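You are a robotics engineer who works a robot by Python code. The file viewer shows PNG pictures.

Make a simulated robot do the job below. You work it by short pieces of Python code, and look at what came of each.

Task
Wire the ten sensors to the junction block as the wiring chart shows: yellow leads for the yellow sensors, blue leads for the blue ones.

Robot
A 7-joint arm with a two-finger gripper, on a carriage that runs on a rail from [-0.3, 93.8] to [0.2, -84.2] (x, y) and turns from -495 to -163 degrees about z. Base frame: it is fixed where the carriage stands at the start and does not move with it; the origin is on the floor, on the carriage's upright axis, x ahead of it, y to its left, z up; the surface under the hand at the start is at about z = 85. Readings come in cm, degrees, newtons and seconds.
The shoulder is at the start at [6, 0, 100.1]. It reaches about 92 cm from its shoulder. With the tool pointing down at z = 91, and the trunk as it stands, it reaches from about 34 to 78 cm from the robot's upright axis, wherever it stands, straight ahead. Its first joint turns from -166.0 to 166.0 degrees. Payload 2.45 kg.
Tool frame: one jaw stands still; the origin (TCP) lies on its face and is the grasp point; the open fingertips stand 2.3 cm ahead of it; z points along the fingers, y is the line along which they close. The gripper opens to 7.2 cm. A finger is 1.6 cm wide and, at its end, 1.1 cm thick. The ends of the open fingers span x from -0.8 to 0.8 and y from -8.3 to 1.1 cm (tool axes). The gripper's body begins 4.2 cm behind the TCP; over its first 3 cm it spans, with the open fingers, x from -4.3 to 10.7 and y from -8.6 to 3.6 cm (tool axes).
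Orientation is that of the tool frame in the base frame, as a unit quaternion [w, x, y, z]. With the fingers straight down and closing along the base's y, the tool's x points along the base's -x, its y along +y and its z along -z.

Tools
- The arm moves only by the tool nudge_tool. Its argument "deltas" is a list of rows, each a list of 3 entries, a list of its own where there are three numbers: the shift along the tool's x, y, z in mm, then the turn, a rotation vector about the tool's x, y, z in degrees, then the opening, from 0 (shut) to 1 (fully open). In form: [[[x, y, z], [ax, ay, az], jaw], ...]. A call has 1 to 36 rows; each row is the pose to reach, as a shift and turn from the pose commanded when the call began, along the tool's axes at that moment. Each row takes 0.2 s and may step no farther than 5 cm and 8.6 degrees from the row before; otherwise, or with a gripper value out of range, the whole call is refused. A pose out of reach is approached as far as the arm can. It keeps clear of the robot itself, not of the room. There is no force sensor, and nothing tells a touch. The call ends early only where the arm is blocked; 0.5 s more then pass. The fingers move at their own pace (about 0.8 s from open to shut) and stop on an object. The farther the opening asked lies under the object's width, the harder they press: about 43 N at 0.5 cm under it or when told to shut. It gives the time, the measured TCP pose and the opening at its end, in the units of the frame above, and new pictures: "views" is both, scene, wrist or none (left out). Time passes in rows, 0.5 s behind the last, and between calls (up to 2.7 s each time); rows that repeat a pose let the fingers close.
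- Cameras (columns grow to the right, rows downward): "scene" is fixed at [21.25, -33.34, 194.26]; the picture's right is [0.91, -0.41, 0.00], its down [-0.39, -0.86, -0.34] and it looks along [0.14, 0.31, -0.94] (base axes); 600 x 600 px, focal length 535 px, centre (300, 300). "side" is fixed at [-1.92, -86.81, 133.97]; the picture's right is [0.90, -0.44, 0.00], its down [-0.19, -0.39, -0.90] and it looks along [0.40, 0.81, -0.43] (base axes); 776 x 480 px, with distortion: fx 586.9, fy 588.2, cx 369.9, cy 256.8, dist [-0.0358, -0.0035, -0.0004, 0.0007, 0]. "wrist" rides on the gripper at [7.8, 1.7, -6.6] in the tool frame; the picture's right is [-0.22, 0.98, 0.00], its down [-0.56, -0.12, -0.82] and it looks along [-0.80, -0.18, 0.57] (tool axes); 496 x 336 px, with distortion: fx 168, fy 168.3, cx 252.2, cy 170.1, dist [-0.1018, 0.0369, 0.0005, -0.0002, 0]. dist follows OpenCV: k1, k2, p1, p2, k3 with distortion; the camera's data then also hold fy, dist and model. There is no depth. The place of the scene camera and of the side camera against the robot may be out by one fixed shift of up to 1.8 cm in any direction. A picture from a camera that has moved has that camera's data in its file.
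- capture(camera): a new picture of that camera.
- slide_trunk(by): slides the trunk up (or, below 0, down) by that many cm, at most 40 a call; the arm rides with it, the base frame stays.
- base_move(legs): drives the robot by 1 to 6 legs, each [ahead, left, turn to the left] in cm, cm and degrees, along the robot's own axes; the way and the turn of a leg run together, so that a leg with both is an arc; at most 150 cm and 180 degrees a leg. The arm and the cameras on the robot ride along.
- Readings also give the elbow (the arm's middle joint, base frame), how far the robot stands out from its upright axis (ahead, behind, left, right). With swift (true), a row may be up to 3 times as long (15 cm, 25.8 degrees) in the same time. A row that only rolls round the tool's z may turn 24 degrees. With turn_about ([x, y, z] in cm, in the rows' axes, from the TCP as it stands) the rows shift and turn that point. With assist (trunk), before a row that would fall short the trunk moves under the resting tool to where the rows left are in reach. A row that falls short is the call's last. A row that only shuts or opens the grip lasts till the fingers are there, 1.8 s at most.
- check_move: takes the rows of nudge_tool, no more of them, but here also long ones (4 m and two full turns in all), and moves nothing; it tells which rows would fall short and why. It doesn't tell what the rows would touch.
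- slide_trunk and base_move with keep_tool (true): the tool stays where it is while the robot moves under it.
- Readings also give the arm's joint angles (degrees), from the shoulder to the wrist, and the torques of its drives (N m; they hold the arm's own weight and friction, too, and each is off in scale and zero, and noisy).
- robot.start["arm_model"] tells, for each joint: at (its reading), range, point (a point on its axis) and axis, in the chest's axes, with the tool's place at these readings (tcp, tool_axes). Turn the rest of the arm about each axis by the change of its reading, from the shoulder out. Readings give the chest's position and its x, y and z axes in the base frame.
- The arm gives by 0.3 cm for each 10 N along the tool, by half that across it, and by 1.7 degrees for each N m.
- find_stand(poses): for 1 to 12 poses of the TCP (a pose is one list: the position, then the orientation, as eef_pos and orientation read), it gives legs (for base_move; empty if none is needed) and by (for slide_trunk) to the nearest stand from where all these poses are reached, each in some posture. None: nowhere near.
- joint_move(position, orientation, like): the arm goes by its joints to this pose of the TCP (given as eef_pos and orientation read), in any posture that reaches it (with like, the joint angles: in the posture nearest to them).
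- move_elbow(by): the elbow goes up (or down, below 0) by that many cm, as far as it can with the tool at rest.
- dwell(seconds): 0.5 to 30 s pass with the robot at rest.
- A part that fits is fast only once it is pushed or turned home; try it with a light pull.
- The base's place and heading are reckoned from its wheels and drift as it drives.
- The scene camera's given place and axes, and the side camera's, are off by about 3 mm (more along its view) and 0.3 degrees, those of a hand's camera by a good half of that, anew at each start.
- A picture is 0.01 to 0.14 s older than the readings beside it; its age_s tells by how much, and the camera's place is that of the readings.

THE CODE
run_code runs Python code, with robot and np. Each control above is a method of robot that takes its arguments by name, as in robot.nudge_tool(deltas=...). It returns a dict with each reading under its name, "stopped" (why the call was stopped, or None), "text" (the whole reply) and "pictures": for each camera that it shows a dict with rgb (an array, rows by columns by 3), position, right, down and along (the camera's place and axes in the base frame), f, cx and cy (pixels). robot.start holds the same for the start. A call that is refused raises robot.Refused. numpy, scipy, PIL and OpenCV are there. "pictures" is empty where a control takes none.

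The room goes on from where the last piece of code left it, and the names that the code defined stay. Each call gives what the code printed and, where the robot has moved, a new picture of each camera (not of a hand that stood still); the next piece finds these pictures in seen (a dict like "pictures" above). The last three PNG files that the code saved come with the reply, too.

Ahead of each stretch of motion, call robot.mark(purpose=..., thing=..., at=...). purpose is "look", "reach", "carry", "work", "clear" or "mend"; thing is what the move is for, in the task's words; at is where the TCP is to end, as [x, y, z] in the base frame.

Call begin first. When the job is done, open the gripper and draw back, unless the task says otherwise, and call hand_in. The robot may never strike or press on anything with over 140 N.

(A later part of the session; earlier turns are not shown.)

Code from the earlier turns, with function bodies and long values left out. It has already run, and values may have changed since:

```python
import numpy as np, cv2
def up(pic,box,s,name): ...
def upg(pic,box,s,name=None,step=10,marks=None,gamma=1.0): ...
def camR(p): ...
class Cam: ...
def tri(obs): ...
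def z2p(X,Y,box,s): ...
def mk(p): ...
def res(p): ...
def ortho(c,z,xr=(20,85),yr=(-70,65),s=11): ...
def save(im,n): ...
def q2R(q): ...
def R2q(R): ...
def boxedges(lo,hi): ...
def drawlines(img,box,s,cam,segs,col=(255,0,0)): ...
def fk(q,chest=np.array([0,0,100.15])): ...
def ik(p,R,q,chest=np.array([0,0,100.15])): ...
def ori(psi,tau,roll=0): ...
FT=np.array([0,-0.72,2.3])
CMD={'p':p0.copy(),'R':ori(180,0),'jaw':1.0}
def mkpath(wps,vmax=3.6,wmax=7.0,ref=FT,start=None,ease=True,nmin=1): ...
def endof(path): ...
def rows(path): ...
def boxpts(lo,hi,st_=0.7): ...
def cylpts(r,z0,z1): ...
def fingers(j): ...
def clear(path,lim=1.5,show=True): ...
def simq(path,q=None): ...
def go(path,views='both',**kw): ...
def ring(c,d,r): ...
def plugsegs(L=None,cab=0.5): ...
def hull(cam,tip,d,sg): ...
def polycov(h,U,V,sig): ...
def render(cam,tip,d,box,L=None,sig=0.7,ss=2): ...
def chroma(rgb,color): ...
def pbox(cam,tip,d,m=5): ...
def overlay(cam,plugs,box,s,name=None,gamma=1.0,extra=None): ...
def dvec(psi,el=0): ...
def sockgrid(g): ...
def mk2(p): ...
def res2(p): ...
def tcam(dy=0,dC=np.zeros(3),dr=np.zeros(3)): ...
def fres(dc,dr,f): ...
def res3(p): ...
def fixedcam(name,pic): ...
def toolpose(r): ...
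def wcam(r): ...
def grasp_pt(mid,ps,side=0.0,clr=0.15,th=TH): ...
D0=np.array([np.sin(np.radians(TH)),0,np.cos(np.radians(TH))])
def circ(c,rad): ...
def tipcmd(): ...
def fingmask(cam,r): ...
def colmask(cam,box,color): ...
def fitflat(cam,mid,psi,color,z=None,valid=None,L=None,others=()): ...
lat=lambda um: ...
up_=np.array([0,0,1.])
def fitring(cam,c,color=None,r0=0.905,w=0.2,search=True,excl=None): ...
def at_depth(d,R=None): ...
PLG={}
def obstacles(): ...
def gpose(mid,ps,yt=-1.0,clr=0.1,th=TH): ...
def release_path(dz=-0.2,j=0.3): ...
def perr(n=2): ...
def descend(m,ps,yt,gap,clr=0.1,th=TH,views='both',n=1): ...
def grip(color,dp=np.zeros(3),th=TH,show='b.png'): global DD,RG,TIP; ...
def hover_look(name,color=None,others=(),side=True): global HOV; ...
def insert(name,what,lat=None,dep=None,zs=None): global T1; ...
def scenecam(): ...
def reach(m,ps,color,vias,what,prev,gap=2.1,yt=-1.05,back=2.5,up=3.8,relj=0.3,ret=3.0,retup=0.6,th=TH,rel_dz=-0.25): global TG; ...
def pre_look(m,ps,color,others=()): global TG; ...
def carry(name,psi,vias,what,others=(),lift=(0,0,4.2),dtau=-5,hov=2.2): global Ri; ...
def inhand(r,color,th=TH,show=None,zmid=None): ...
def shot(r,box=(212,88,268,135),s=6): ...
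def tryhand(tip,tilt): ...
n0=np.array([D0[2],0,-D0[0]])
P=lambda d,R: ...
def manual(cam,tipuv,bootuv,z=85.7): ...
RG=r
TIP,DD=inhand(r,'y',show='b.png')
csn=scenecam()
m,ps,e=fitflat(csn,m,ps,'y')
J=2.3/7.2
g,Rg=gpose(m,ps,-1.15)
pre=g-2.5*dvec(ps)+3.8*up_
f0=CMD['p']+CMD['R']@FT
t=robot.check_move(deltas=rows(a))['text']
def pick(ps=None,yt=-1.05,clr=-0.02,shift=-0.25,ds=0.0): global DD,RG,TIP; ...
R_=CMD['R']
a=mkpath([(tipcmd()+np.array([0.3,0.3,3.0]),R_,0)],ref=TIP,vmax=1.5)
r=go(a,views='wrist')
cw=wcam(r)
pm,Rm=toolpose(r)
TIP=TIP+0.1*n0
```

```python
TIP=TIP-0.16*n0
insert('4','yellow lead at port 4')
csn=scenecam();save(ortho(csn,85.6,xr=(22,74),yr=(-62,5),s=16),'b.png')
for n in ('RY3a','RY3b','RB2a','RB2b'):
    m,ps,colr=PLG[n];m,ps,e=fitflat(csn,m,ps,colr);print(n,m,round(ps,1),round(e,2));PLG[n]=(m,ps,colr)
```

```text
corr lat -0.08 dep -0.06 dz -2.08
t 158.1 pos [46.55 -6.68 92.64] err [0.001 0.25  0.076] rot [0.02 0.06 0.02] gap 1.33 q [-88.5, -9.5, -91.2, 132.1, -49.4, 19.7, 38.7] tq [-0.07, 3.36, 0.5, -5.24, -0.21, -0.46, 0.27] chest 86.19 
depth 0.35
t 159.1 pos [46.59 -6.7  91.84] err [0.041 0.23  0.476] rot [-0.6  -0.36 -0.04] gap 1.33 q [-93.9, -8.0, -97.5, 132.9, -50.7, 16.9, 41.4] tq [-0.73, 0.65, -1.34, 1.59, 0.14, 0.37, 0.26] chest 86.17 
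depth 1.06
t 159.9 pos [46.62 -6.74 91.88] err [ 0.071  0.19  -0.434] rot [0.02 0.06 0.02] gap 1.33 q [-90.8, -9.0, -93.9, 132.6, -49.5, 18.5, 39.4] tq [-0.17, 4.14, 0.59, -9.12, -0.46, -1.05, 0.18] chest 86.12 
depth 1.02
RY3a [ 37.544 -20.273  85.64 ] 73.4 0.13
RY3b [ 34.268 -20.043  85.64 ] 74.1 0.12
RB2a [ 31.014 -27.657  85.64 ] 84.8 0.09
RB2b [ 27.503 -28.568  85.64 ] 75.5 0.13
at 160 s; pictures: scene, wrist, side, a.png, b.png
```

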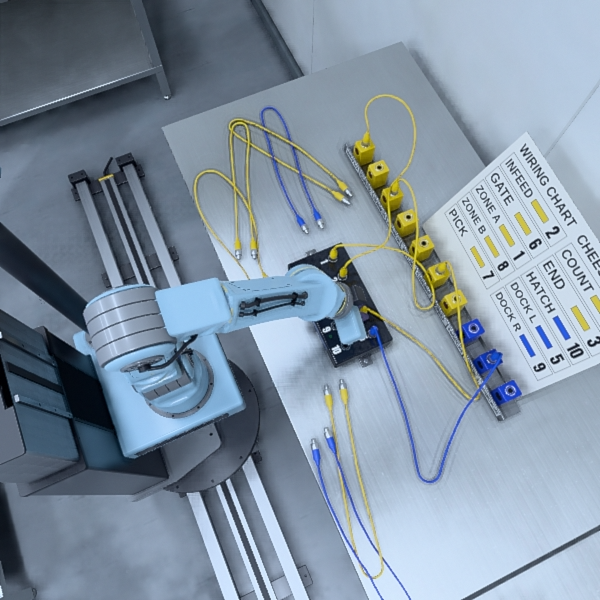

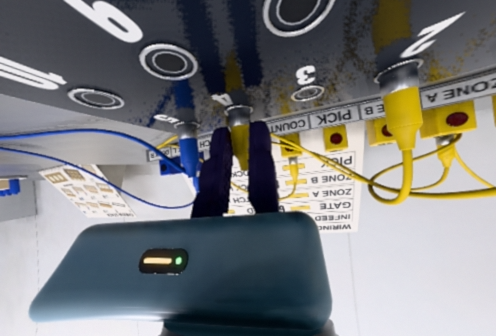

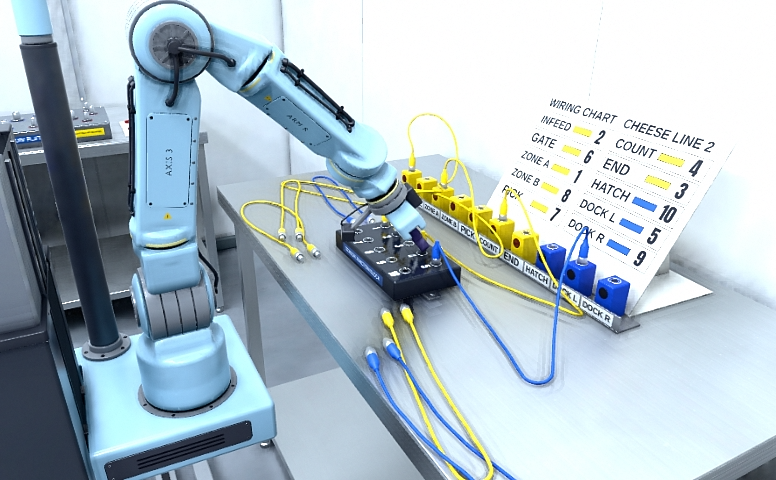

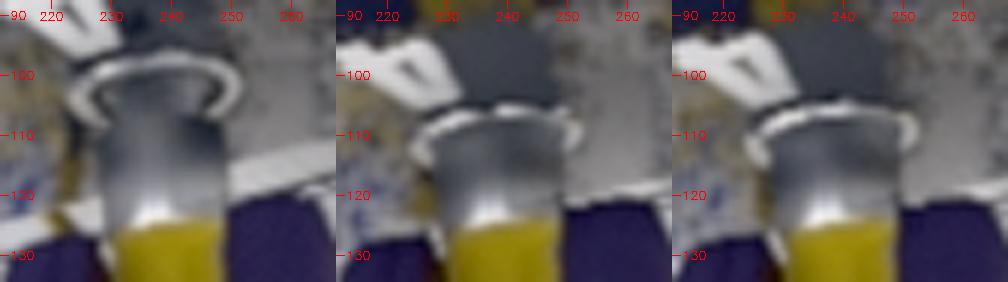

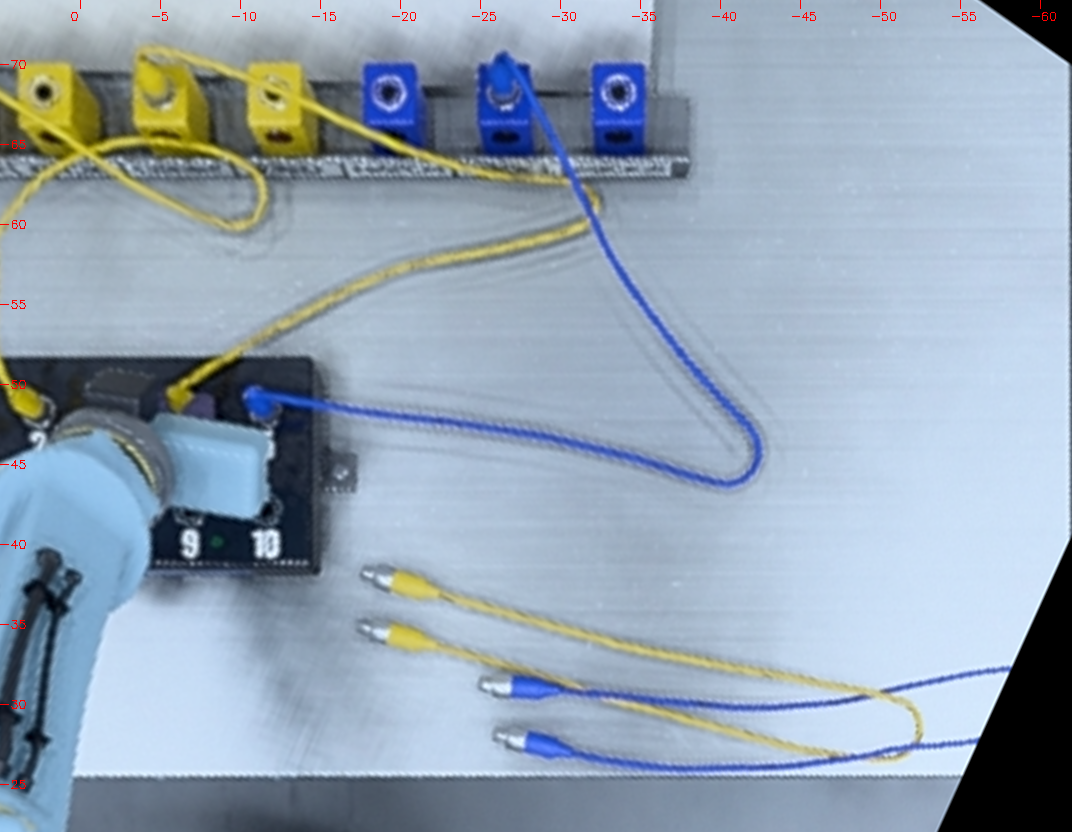

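```python
m,ps,colr=PLG['RB2b']
reach(m,ps,colr,[((39,-14,99),ori(145,-8)),((29,-26,95),ori(92,36))],'second blue lead, first plug','yellow lead, plug in port 4',gap=2.15)
```

```text
rows 21 near: {}
every row is in reach [ -71.  -45. -118.  101.  -26.  105.   25.]
t 160.7 pos [46.42 -6.46 92.  ] err [-0.189  0.125 -0.064] rot [0.02 0.06 0.02] gap 2.1 q [-92.6, -8.8, -95.4, 132.6, -49.7, 18.4, 40.1] tq [0.4, 4.32, -0.32, -6.77, -0.19, -0.75, 0.28] chest 86.17 
t 165.8 pos [ 27.42 -32.63  90.73] err [-0.101  0.058 -0.045] rot [ 0.03  0.02 -0.31] gap 2.1 q [-69.8, -46.1, -115.4, 101.6, -26.7, 104.2, 27.6] tq [-0.03, 17.99, 5.07, -4.06, 0.94, 0.46, 0.47] chest 86.15 
plug [ 27.55  -28.577  85.7  ] 75.9 e 0.04 moved [ 0.047 -0.008]
at 166 s; pictures: scene, wrist, side, a.png
```

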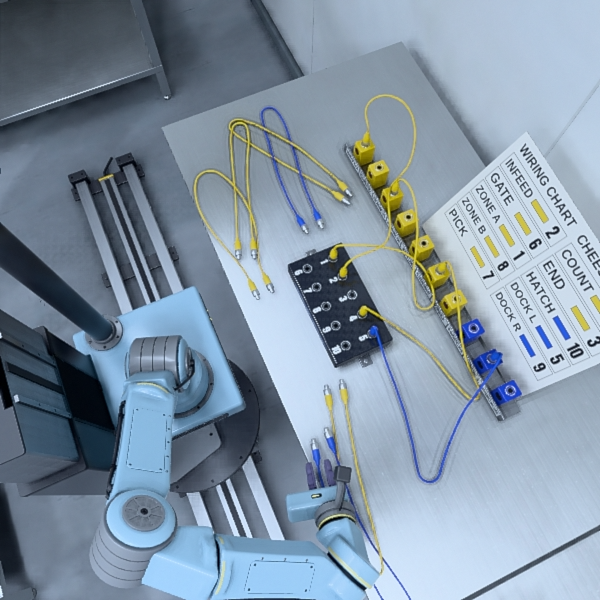

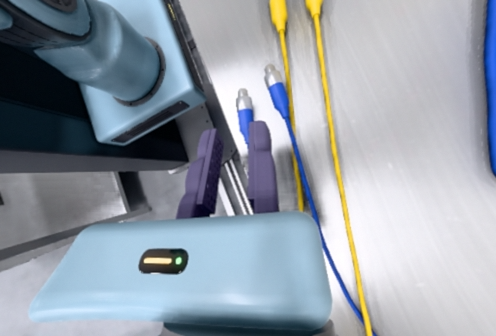

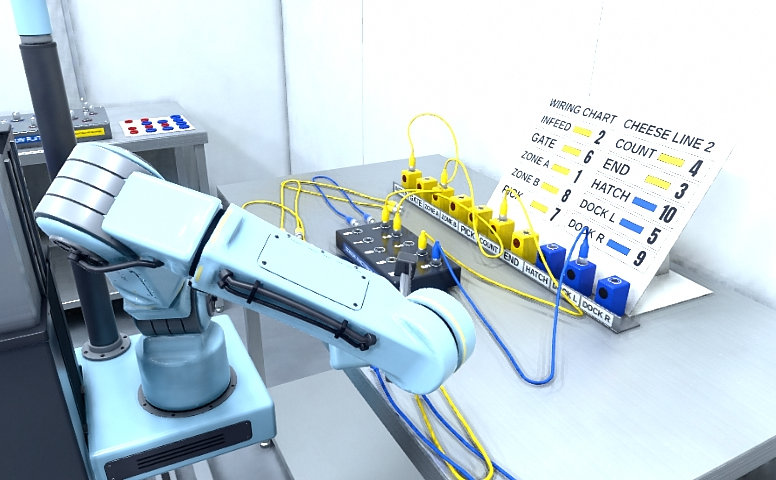

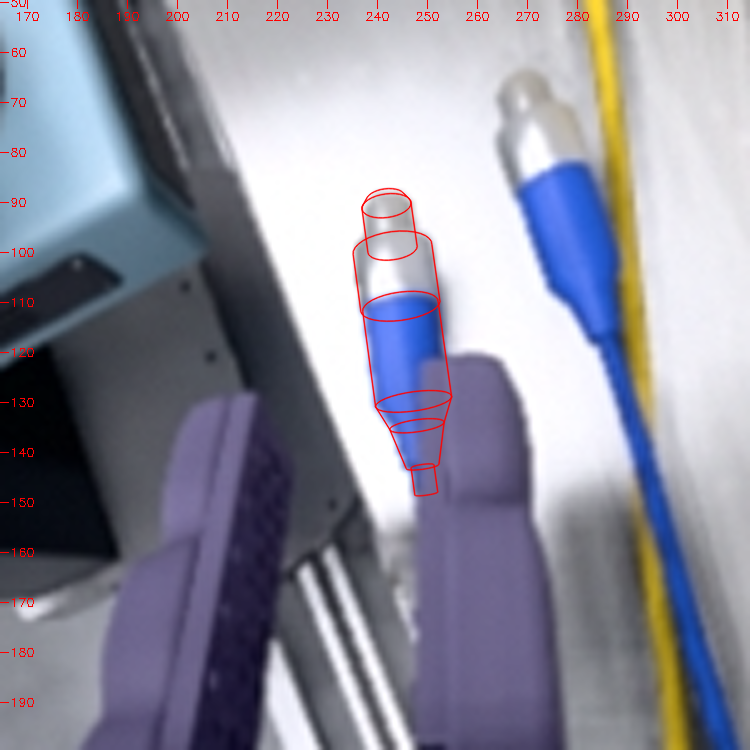

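```python
pick(clr=0.04)
carry('10',170,[((33.5,-22,92.5),ori(102,22)),((39,-15.5,93.5),ori(142,-14)),((41.2,-12.8,92.6),ori(166,-32))],'blue lead, plug to port 10',others=('9',),lift=(0.8,0.3,4.2))
```

```text
rows 4 near: {('fing', 'table'): (0.23, 3)}
t 168.0 pos [ 28.18 -30.2   86.97] err [0.081 0.091 0.018] rot [ 0.18  0.06 -0.12] gap 1.31 q [-71.0, -47.5, -116.9, 107.8, -23.5, 94.8, 30.4] tq [0.29, 16.61, 3.41, -2.67, 0.26, -0.05, 0.47] chest 86.15 
in hand mid [-0.204 -0.614  1.94 ] dir [0.571 0.048 0.82 ] e 0.05 tcp z 86.99 n -1.28 axial 1.47
TIP [ 1.395 -0.71   4.238]
rows 22 near: {('fing', 'table'): (0.94, 0)}
every row is in reach [-56. -22. -61. 136. -57.  31.  32.]
t 172.9 pos [ 40.63 -11.26  95.06] err [ 0.074  0.125 -0.106] rot [0.21 0.04 0.2 ] gap 1.31 q [-56.6, -22.1, -61.2, 135.9, -56.8, 30.5, 32.5] tq [-0.51, 3.43, 1.46, -7.3, -0.28, -0.8, 0.23] chest 86.23 
  10 [ 41.754 -12.353  88.7  ] d [ 0.094 -0.063] r 0.905 e 19.2
  9 [41.753 -7.698 88.7  ] d [ 0.093 -0.008] r 0.909 e 21.3
tip [ 41.749 -12.177  90.845] socket-tip [ 0.005 -0.175 -2.145] lat -0.176 depth 0.035
at 173 s; pictures: scene, wrist, side, b.png, a.png
```

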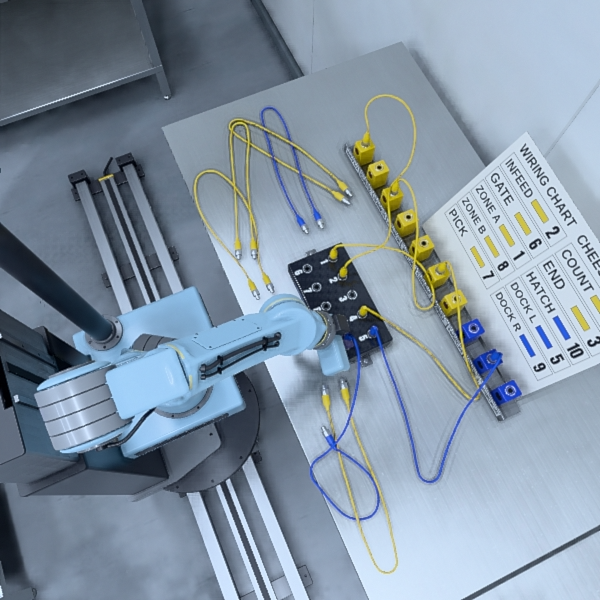

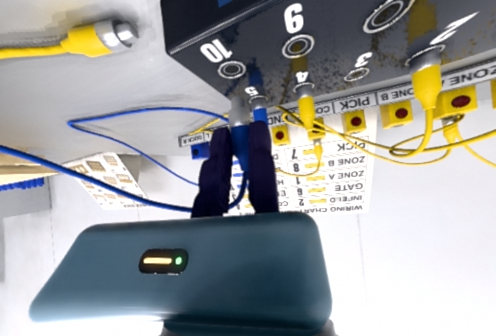

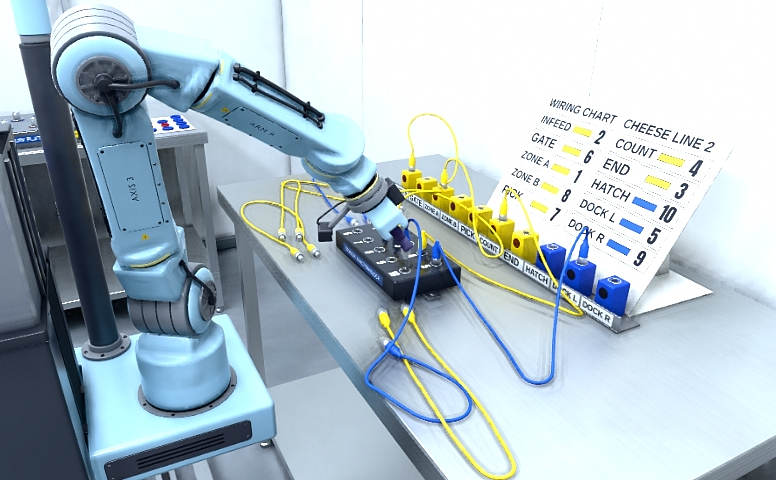

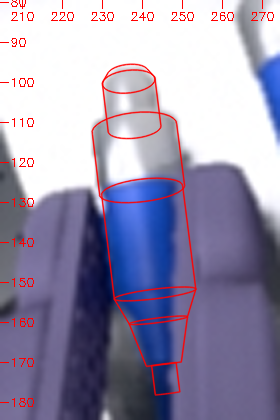

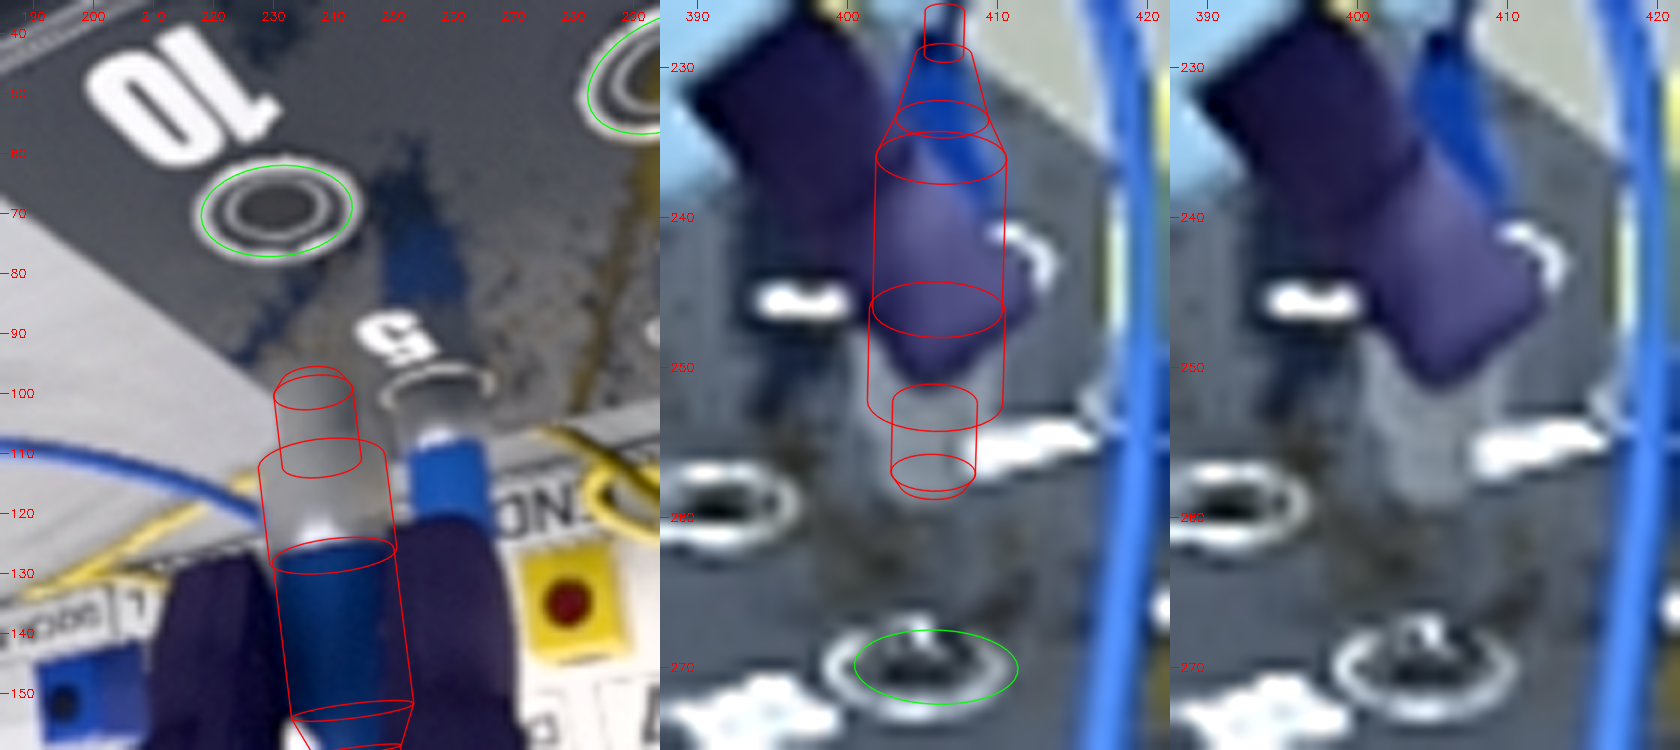

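```python
insert('10','blue lead at port 10',lat=-0.16,dep=-0.02)
csn=scenecam();cs_=fixedcam('side',robot.capture(camera='side')['pictures']['side'])
m,ps,colr=PLG['RB2a'];m,ps,e=fitflat(csn,m,ps,colr);print(m,ps,e)
save(np.hstack([overlay(csn,[(m+2.8*dvec(ps),dvec(ps))],(290,350,420,530),4),upg(cs_.rgb,(340,260,500,440),4)]),'b.png')
```

```text
corr lat -0.16 dep -0.02 dz -2.14
t 174.2 pos [ 40.43 -11.44  92.54] err [-0.079  0.099  0.07 ] rot [ 0.18 -0.29  0.2 ] gap 1.31 q [-57.4, -18.2, -66.1, 139.0, -56.8, 21.9, 36.3] tq [0.0, 2.99, 0.04, -4.17, -0.27, -0.48, 0.37] chest 86.24 
depth 0.41
t 175.4 pos [ 40.42 -11.47  92.03] err [-0.089  0.069  0.76 ] rot [-0.25 -0.61  0.32] gap 1.31 q [-57.3, -16.4, -67.4, 139.9, -56.8, 18.6, 37.7] tq [0.9, 3.84, -1.39, 1.64, 0.27, 0.66, 0.37] chest 86.17 
depth 0.94
t 176.0 pos [ 40.47 -11.5   92.06] err [-0.039  0.039 -0.16 ] rot [0.25 0.18 0.09] gap 1.31 q [-58.2, -17.4, -67.6, 139.3, -56.2, 20.7, 36.3] tq [0.63, 2.65, 1.01, -8.52, -0.43, -1.04, 0.25] chest 86.18 
depth 0.95
[ 31.072 -27.233  85.64 ] 96.24206308973594 0.22910364737799271
at 176 s; pictures: scene, wrist, side, a.png, b.png
```

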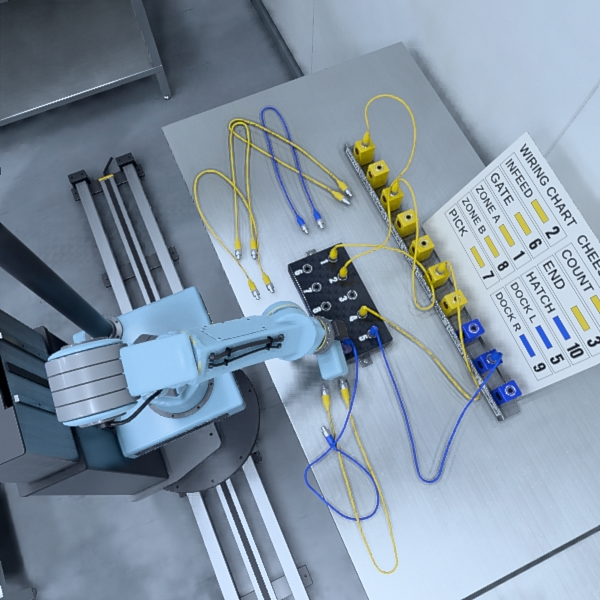

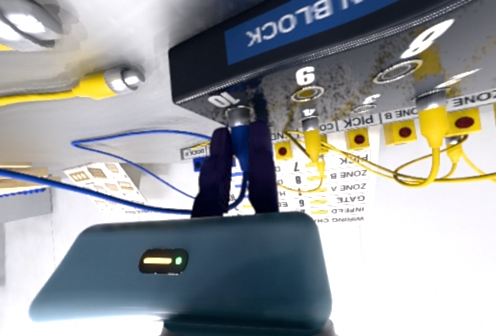

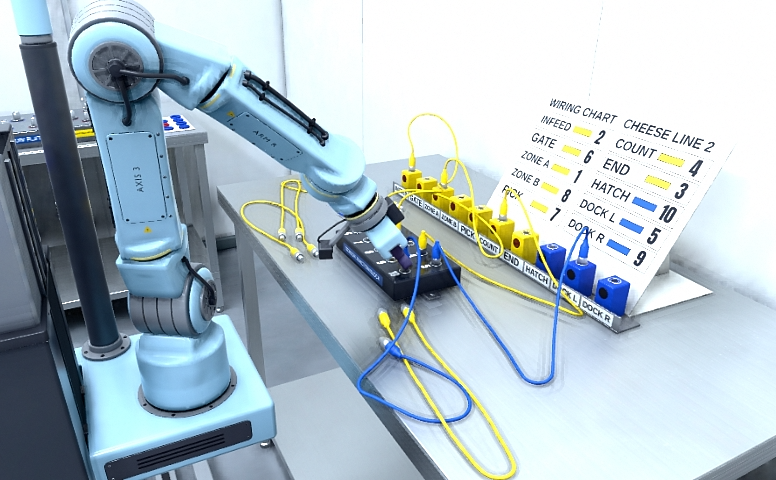

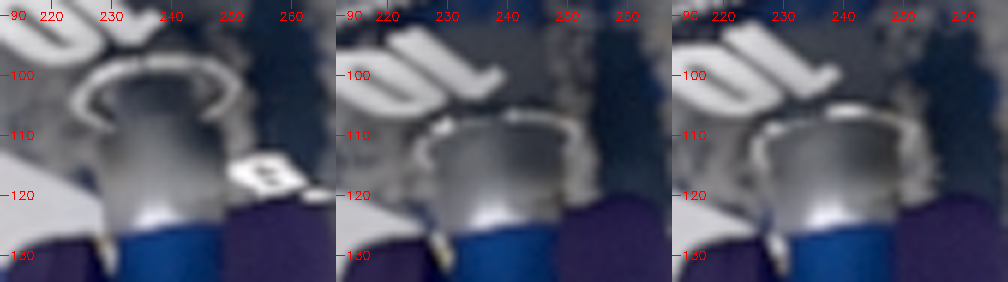

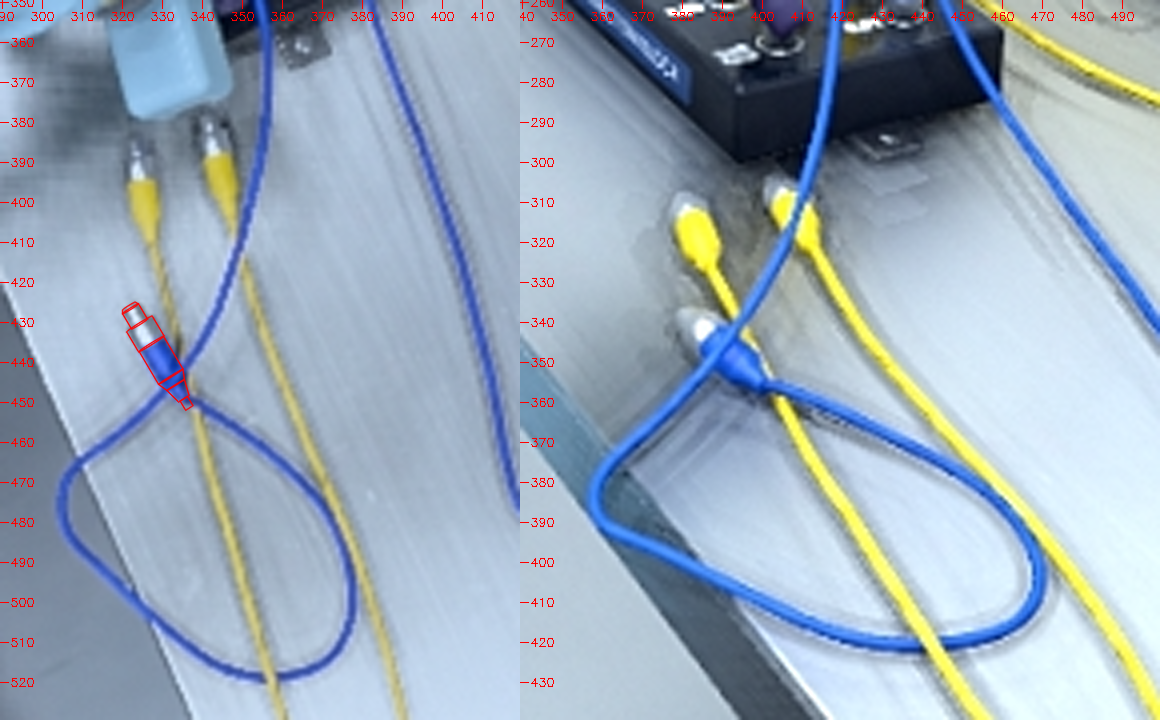

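```python
def curve3(c1,pts1,c2,pts2,n=None):
    from scipy.interpolate import splprep,splev
    t2=splprep(np.array(pts2,float).T,s=0,k=min(3,len(pts2)-1))[0];U=np.array(splev(np.linspace(0,1,400),t2)).T;R2=c2.ray(U);out=[]
    b=c2.C-c1.C
    for uv in pts1:
        r1=c1.ray(uv);nrm=np.cross(r1,b);nrm/=np.linalg.norm(nrm);e=R2@nrm
        ks=np.where(np.sign(e[1:])!=np.sign(e[:-1]))[0]
        out.append([tri([(c1,uv),(c2,U[k])]).round(1) for k in ks])
    return out
sc=[z2p(x,y,(290,350),4) for x,y in [(264,20),(262,130),(248,230),(222,305),(190,365),(160,400),(110,440),(75,470)]]
sd=[z2p(x-520,y,(340,260),4) for x,y in [(836,0),(830,80),(815,160),(785,245),(740,325),(700,372),(660,410),(615,455),(595,495)]]
for o in curve3(csn,sc,cs_,sd):print(o)
print(csn.onz(np.array([(327.5,412),(331,427),(335,442),(338.5,455),(345,478),(357,519)]),85.2))
print(csn.onz(np.array([(346.5,406),(352,425),(360,450),(372,480)]),85.2))
for n in ('RY3a','RY3b'):
    m_,ps_,colr=PLG[n];m_,ps_,e=fitflat(csn,m_,ps_,colr);print(n,m_,round(ps_,1),round(e,2));PLG[n]=(m_,ps_,colr)
```

```text
[array([ 42.5, -15. ,  89.4])]
[array([ 39.1, -20.4,  93.8])]
[array([ 36.6, -24.2,  93. ])]
[array([ 34.3, -26.7,  90.8])]
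[array([ 31.9, -28.4,  89. ])]
[array([ 30.1, -29.2,  87.8])]
[array([ 27.2, -29.8,  86.3])]
[array([ 25.2, -30.3,  85.3])]
[[ 33.013 -22.409  85.2  ]
 [ 32.39  -25.333  85.2  ]
 [ 31.867 -28.243  85.2  ]
 [ 31.427 -30.725  85.2  ]
 [ 30.72  -35.044  85.2  ]
 [ 29.576 -42.486  85.2  ]]
[[ 36.978 -22.903  85.2  ]
 [ 36.332 -26.692  85.2  ]
 [ 35.64  -31.605  85.2  ]
 [ 35.254 -37.494  85.2  ]]
RY3a [ 37.801 -20.29   85.64 ] 76.4 0.11
RY3b [ 33.744 -19.865  85.64 ] 74.8 0.13
at 176 s; pictures: none, as the robot has not moved
```

```python
m,ps,colr=np.array([31.05,-27.25,85.7]),95.,'b'
reach(m,ps,colr,[((33.5,-13,99.5),ori(148,-10)),((30.5,-21,95.5),ori(108,36))],'second blue lead, second plug','blue lead, plug in port 10',gap=2.15,yt=-1.0,back=-2.3,up=3.2)
```

```text
rows 19 near: {}
every row is in reach [ -84.  -43. -120.  104.  -30.  109.   17.]
t 177.0 pos [ 40.56 -11.03  92.02] err [-0.01   0.165  0.05 ] rot [-0.01 -0.3   0.02] gap 2.13 q [-57.3, -16.4, -66.9, 139.9, -56.3, 19.1, 37.7] tq [-0.09, 1.97, 0.71, -6.25, -0.36, -0.7, 0.25] chest 86.1 
t 181.6 pos [ 31.93 -26.29  90.03] err [-0.045  0.06  -0.145] rot [-0.09 -0.05 -0.18] gap 2.13 q [-83.0, -44.2, -117.7, 104.2, -30.4, 108.4, 19.2] tq [-0.62, 16.35, 3.87, -4.85, 0.63, 0.64, 0.42] chest 86.1 
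plug [ 30.971 -27.328  85.7  ] 96.4 e 0.11 moved [-0.079 -0.078]
at 182 s; pictures: scene, wrist, side, a.png
```

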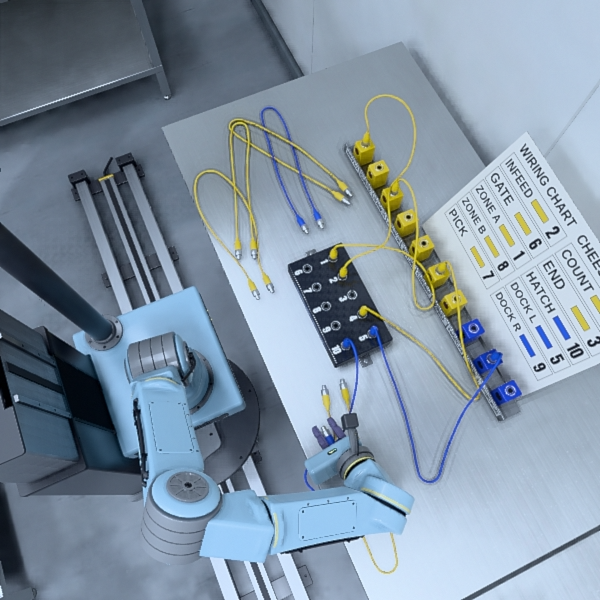

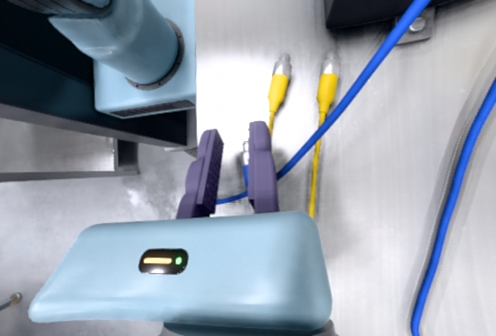

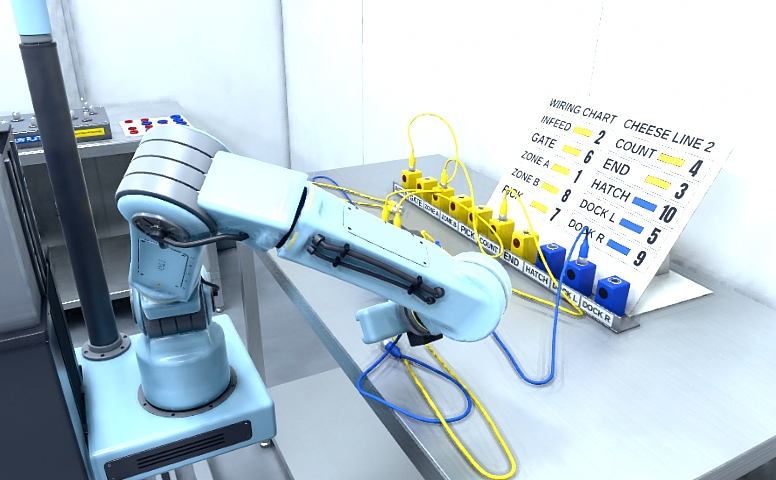

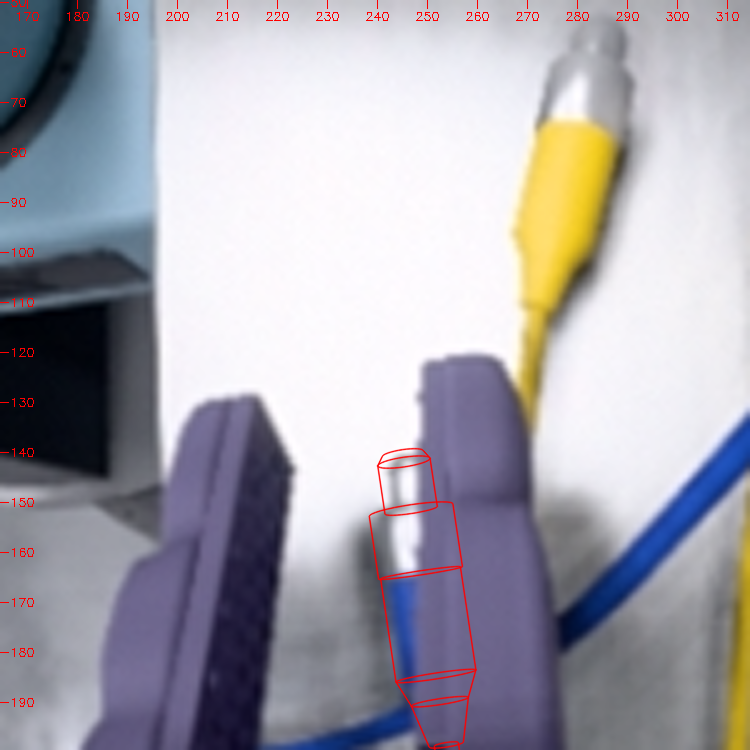

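```python
m,ps=np.array([31.02,-27.3,85.7]),95.5;J=CMD['jaw']
g,Rg=gpose(m,ps,-0.92,0.1);g=g-perr(2);y=Rg[:,1];h=dvec(ps)
a=mkpath([(g+2.1*h+1.6*up_,Rg,J),(g+0.8*h+1.1*up_,Rg,J),(g+0.85*up_,Rg,J)],vmax=1.2)
a+=mkpath([(g+0.85*up_-1.3*y,Rg,J),(g+0.4*up_-1.7*y,Rg,J),(g-1.65*y,Rg,J)],vmax=0.7,start=endof(a));clear(a,0.5)
r=go(a,views='wrist');cw=wcam(r);vm=fingmask(cw,r);pm,Rm=toolpose(r)
m,ps_,e=fitflat(cw,m-1.5*y,ps,'b',valid=vm,z=85.7);print(m,ps_,e,'in tool',Rm.T@(m-pm),(Rm.T@(m-pm))@D0)
overlay(cw,[(m+2.8*dvec(ps_),dvec(ps_))],(170,70,310,215),5,'a.png')
```

```text
rows 12 near: {('fing', 'table'): (0.12, 11)}
t 184.4 pos [ 30.55 -28.89  87.26] err [0.078 0.083 0.264] rot [ 0.35 -0.11  0.01] gap 2.13 q [-82.7, -47.9, -120.5, 102.3, -34.8, 109.5, 16.1] tq [1.94, 15.38, 1.24, -1.66, -1.39, -0.93, 0.52] chest 86.09 
[ 29.281 -27.762  85.7  ] 122.32495228289427 0.06060668980279819 in tool [-0.597 -1.166  1.863] 1.1842303006755648
at 184 s; pictures: scene, wrist, side, a.png
```

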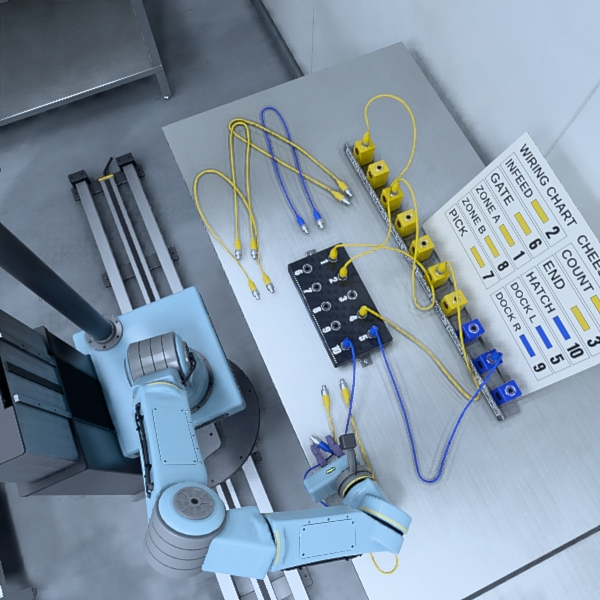

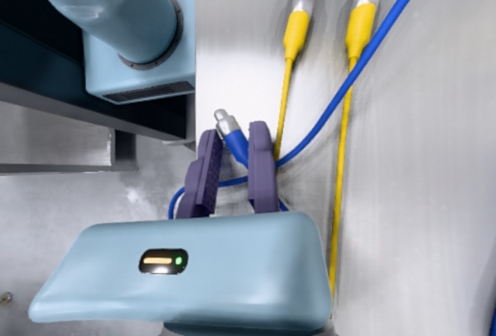

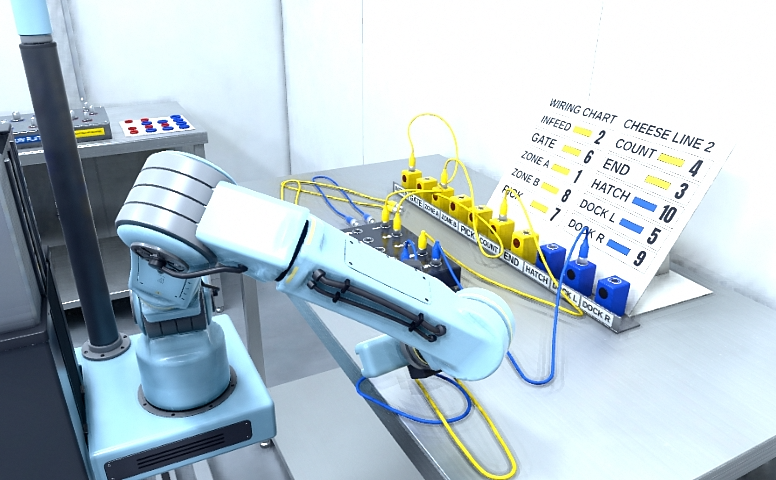

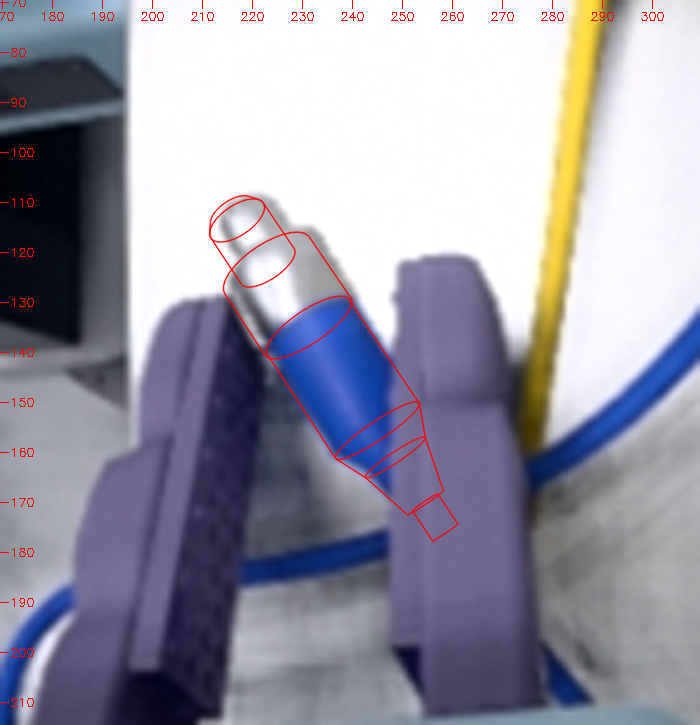

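```python
ps=120.;g,Rg=gpose(m+np.array([0.03,0.05,0]),ps,-1.05,0.08);e_=np.array([0.02,0.07,-0.08]);g=g-e_;f0=CMD['p']+CMD['R']@FT
a=mkpath([(f0+1.0*up_,ori(98,55),J),(g+1.2*up_,ori(117,55),J),(g,Rg,J)],vmax=1.2,wmax=6);clear(a,0.5);print(simq(a)[-1])
r=go(a,views='wrist');cw=wcam(r);vm=fingmask(cw,r);pm,Rm=toolpose(r)
m,ps_,e=fitflat(cw,m,ps,'b',valid=vm,z=85.7);print(m,ps_,e,'in tool',Rm.T@(m-pm),(Rm.T@(m-pm))@D0)
overlay(cw,[(m+2.8*dvec(ps_),dvec(ps_))],(170,70,310,215),5,'a.png')
```

```text
rows 8 near: {('fing', 'table'): (0.16, 7)}
[ -90.171  -51.449 -117.754   98.601  -57.599  128.569   -2.376]
t 186.3 pos [ 31.06 -28.35  87.09] err [0.118 0.192 0.055] rot [ 0.07  0.05 -0.24] gap 2.13 q [-90.0, -51.7, -117.5, 98.8, -57.3, 128.1, -1.6] tq [-0.27, 18.72, 4.23, -4.07, 0.24, 0.33, 0.33] chest 86.08 
[ 29.22  -27.748  85.7  ] 135.5323250941966 0.13243455964020387 in tool [-0.301 -1.178  1.917] 1.3975548683560637
at 186 s; pictures: scene, wrist, side, a.png
```

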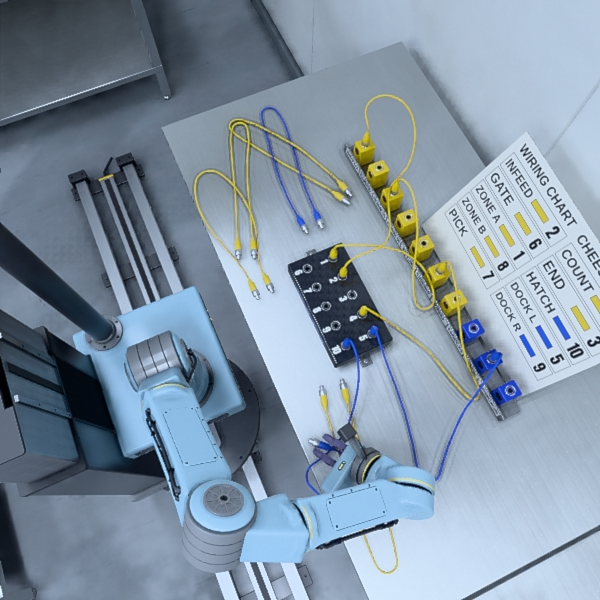

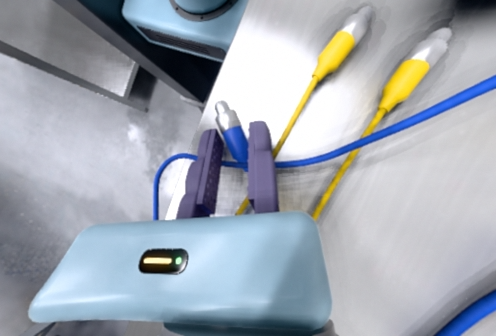

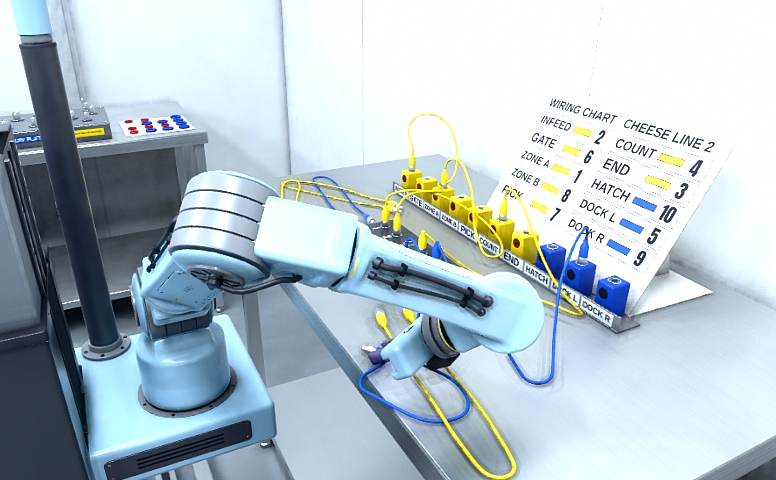

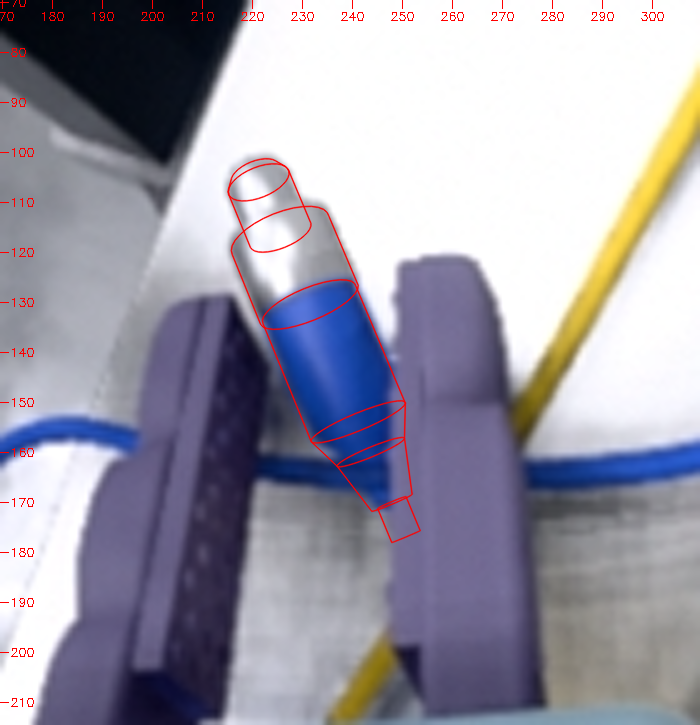

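```python
th=45.;ps=132.;g,Rg=gpose(m,ps,-1.05,0.1,th);g=g-0.15*dvec(ps)-perr(2);f0=CMD['p']+CMD['R']@FT
a=mkpath([((f0+g)/2+0.25*up_-0.15*dvec(ps),ori(126,50),J),(g,Rg,J)],vmax=1.2,wmax=6);clear(a,0.5);print(simq(a)[-1])
r=go(a,views='wrist');cw=wcam(r);vm=fingmask(cw,r);pm,Rm=toolpose(r);D45=np.array([np.sin(np.radians(th)),0,np.cos(np.radians(th))])
m,ps_,e=fitflat(cw,m,135,'b',valid=vm,z=85.7);print(m,ps_,e,'in tool',Rm.T@(m-pm),'s at FT',2.8-(FT-Rm.T@(m-pm))@D45)
overlay(cw,[(m+2.8*dvec(ps_),dvec(ps_))],(170,70,310,215),5,'a.png')
```

```text
rows 5 near: {('fing', 'table'): (-0.03, 4)}
[ -90.61   -48.245 -114.447  102.005  -63.969  123.664   -6.135]
t 187.8 pos [ 30.98 -28.    87.29] err [0.097 0.22  0.232] rot [0.11 0.23 0.24] gap 2.13 q [-91.3, -47.6, -115.4, 101.8, -63.6, 123.9, -7.0] tq [-0.65, 16.34, 3.04, -3.32, 0.0, -0.39, 0.42] chest 86.18 
[ 29.351 -27.803  85.7  ] 136.86965217936702 0.14857368293598236 in tool [-0.273 -0.995  1.97 ] s at FT 2.3737293356874445
at 188 s; pictures: scene, wrist, side, a.png
```

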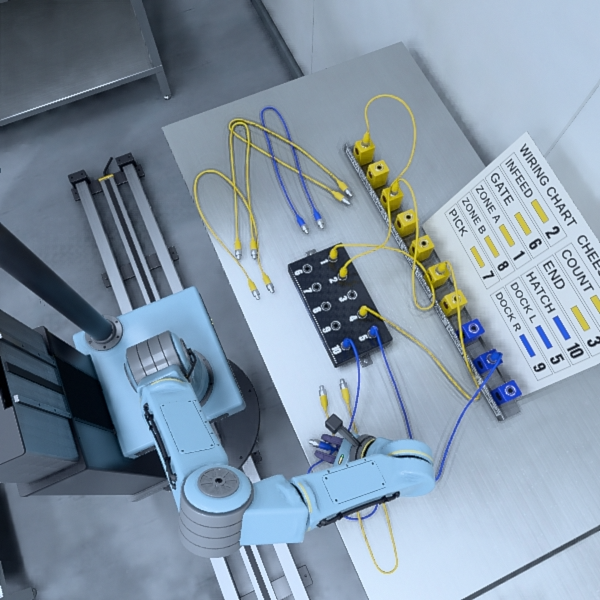

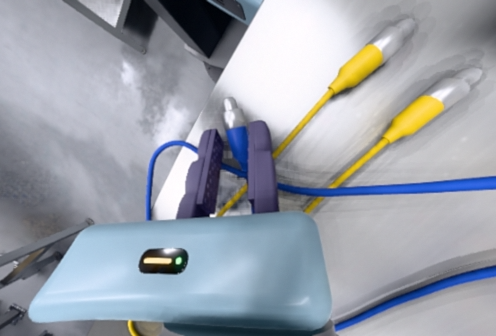

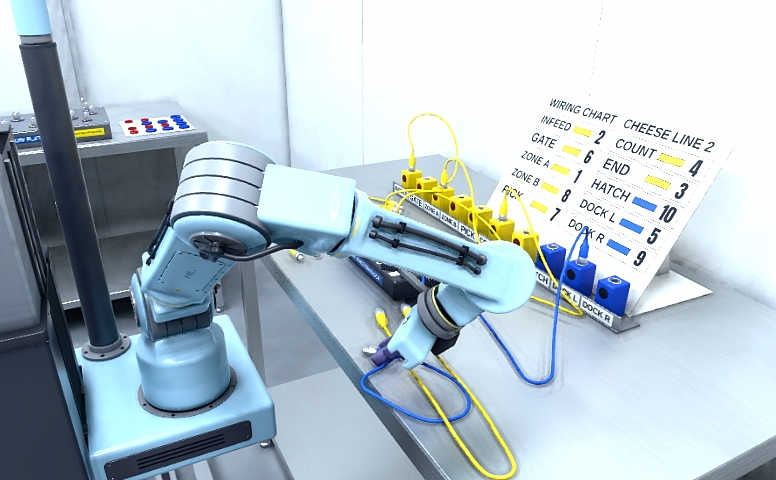

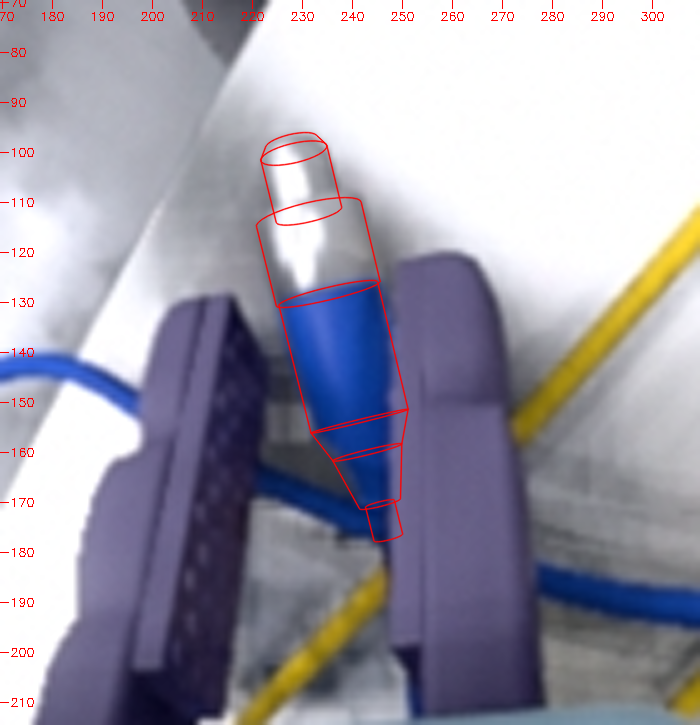

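```python
ps=135.;h=dvec(ps);g,Rg=gpose(m,ps,-1.05,0.15,th);g=g-0.1*h-np.array([0.08,0.15,-0.05]);f0=CMD['p']+CMD['R']@FT
a=mkpath([(f0+3.0*up_-0.6*h,ori(133,45),J),(g-3.8*h+3.9*up_,Rg,J),(g-6.0*h+2.2*up_,Rg,J)],vmax=2.0);clear(a,0.8);print(simq(a)[-1])
r=go(a);cw=wcam(r);vm=fingmask(cw,r)
csn=scenecam()
save(np.hstack([upg(cw.rgb,(150,20,330,200),4),upg(csn.rgb,(285,390,375,480),8)]),'a.png')
```

```text
rows 7 near: {('fing', 'table'): (0.49, 0)}
[ -99.535  -49.554 -120.724   86.415  -75.735  139.989  -23.518]
t 189.6 pos [ 35.19 -32.37  89.42] err [-0.004  0.021 -0.072] rot [0.1  0.03 0.02] gap 2.13 q [-99.3, -49.6, -120.4, 86.8, -75.6, 139.9, -23.1] tq [-0.03, 20.54, 3.8, -4.59, 0.25, 0.3, 0.48] chest 86.17
at 190 s; pictures: scene, wrist, side, a.png
```

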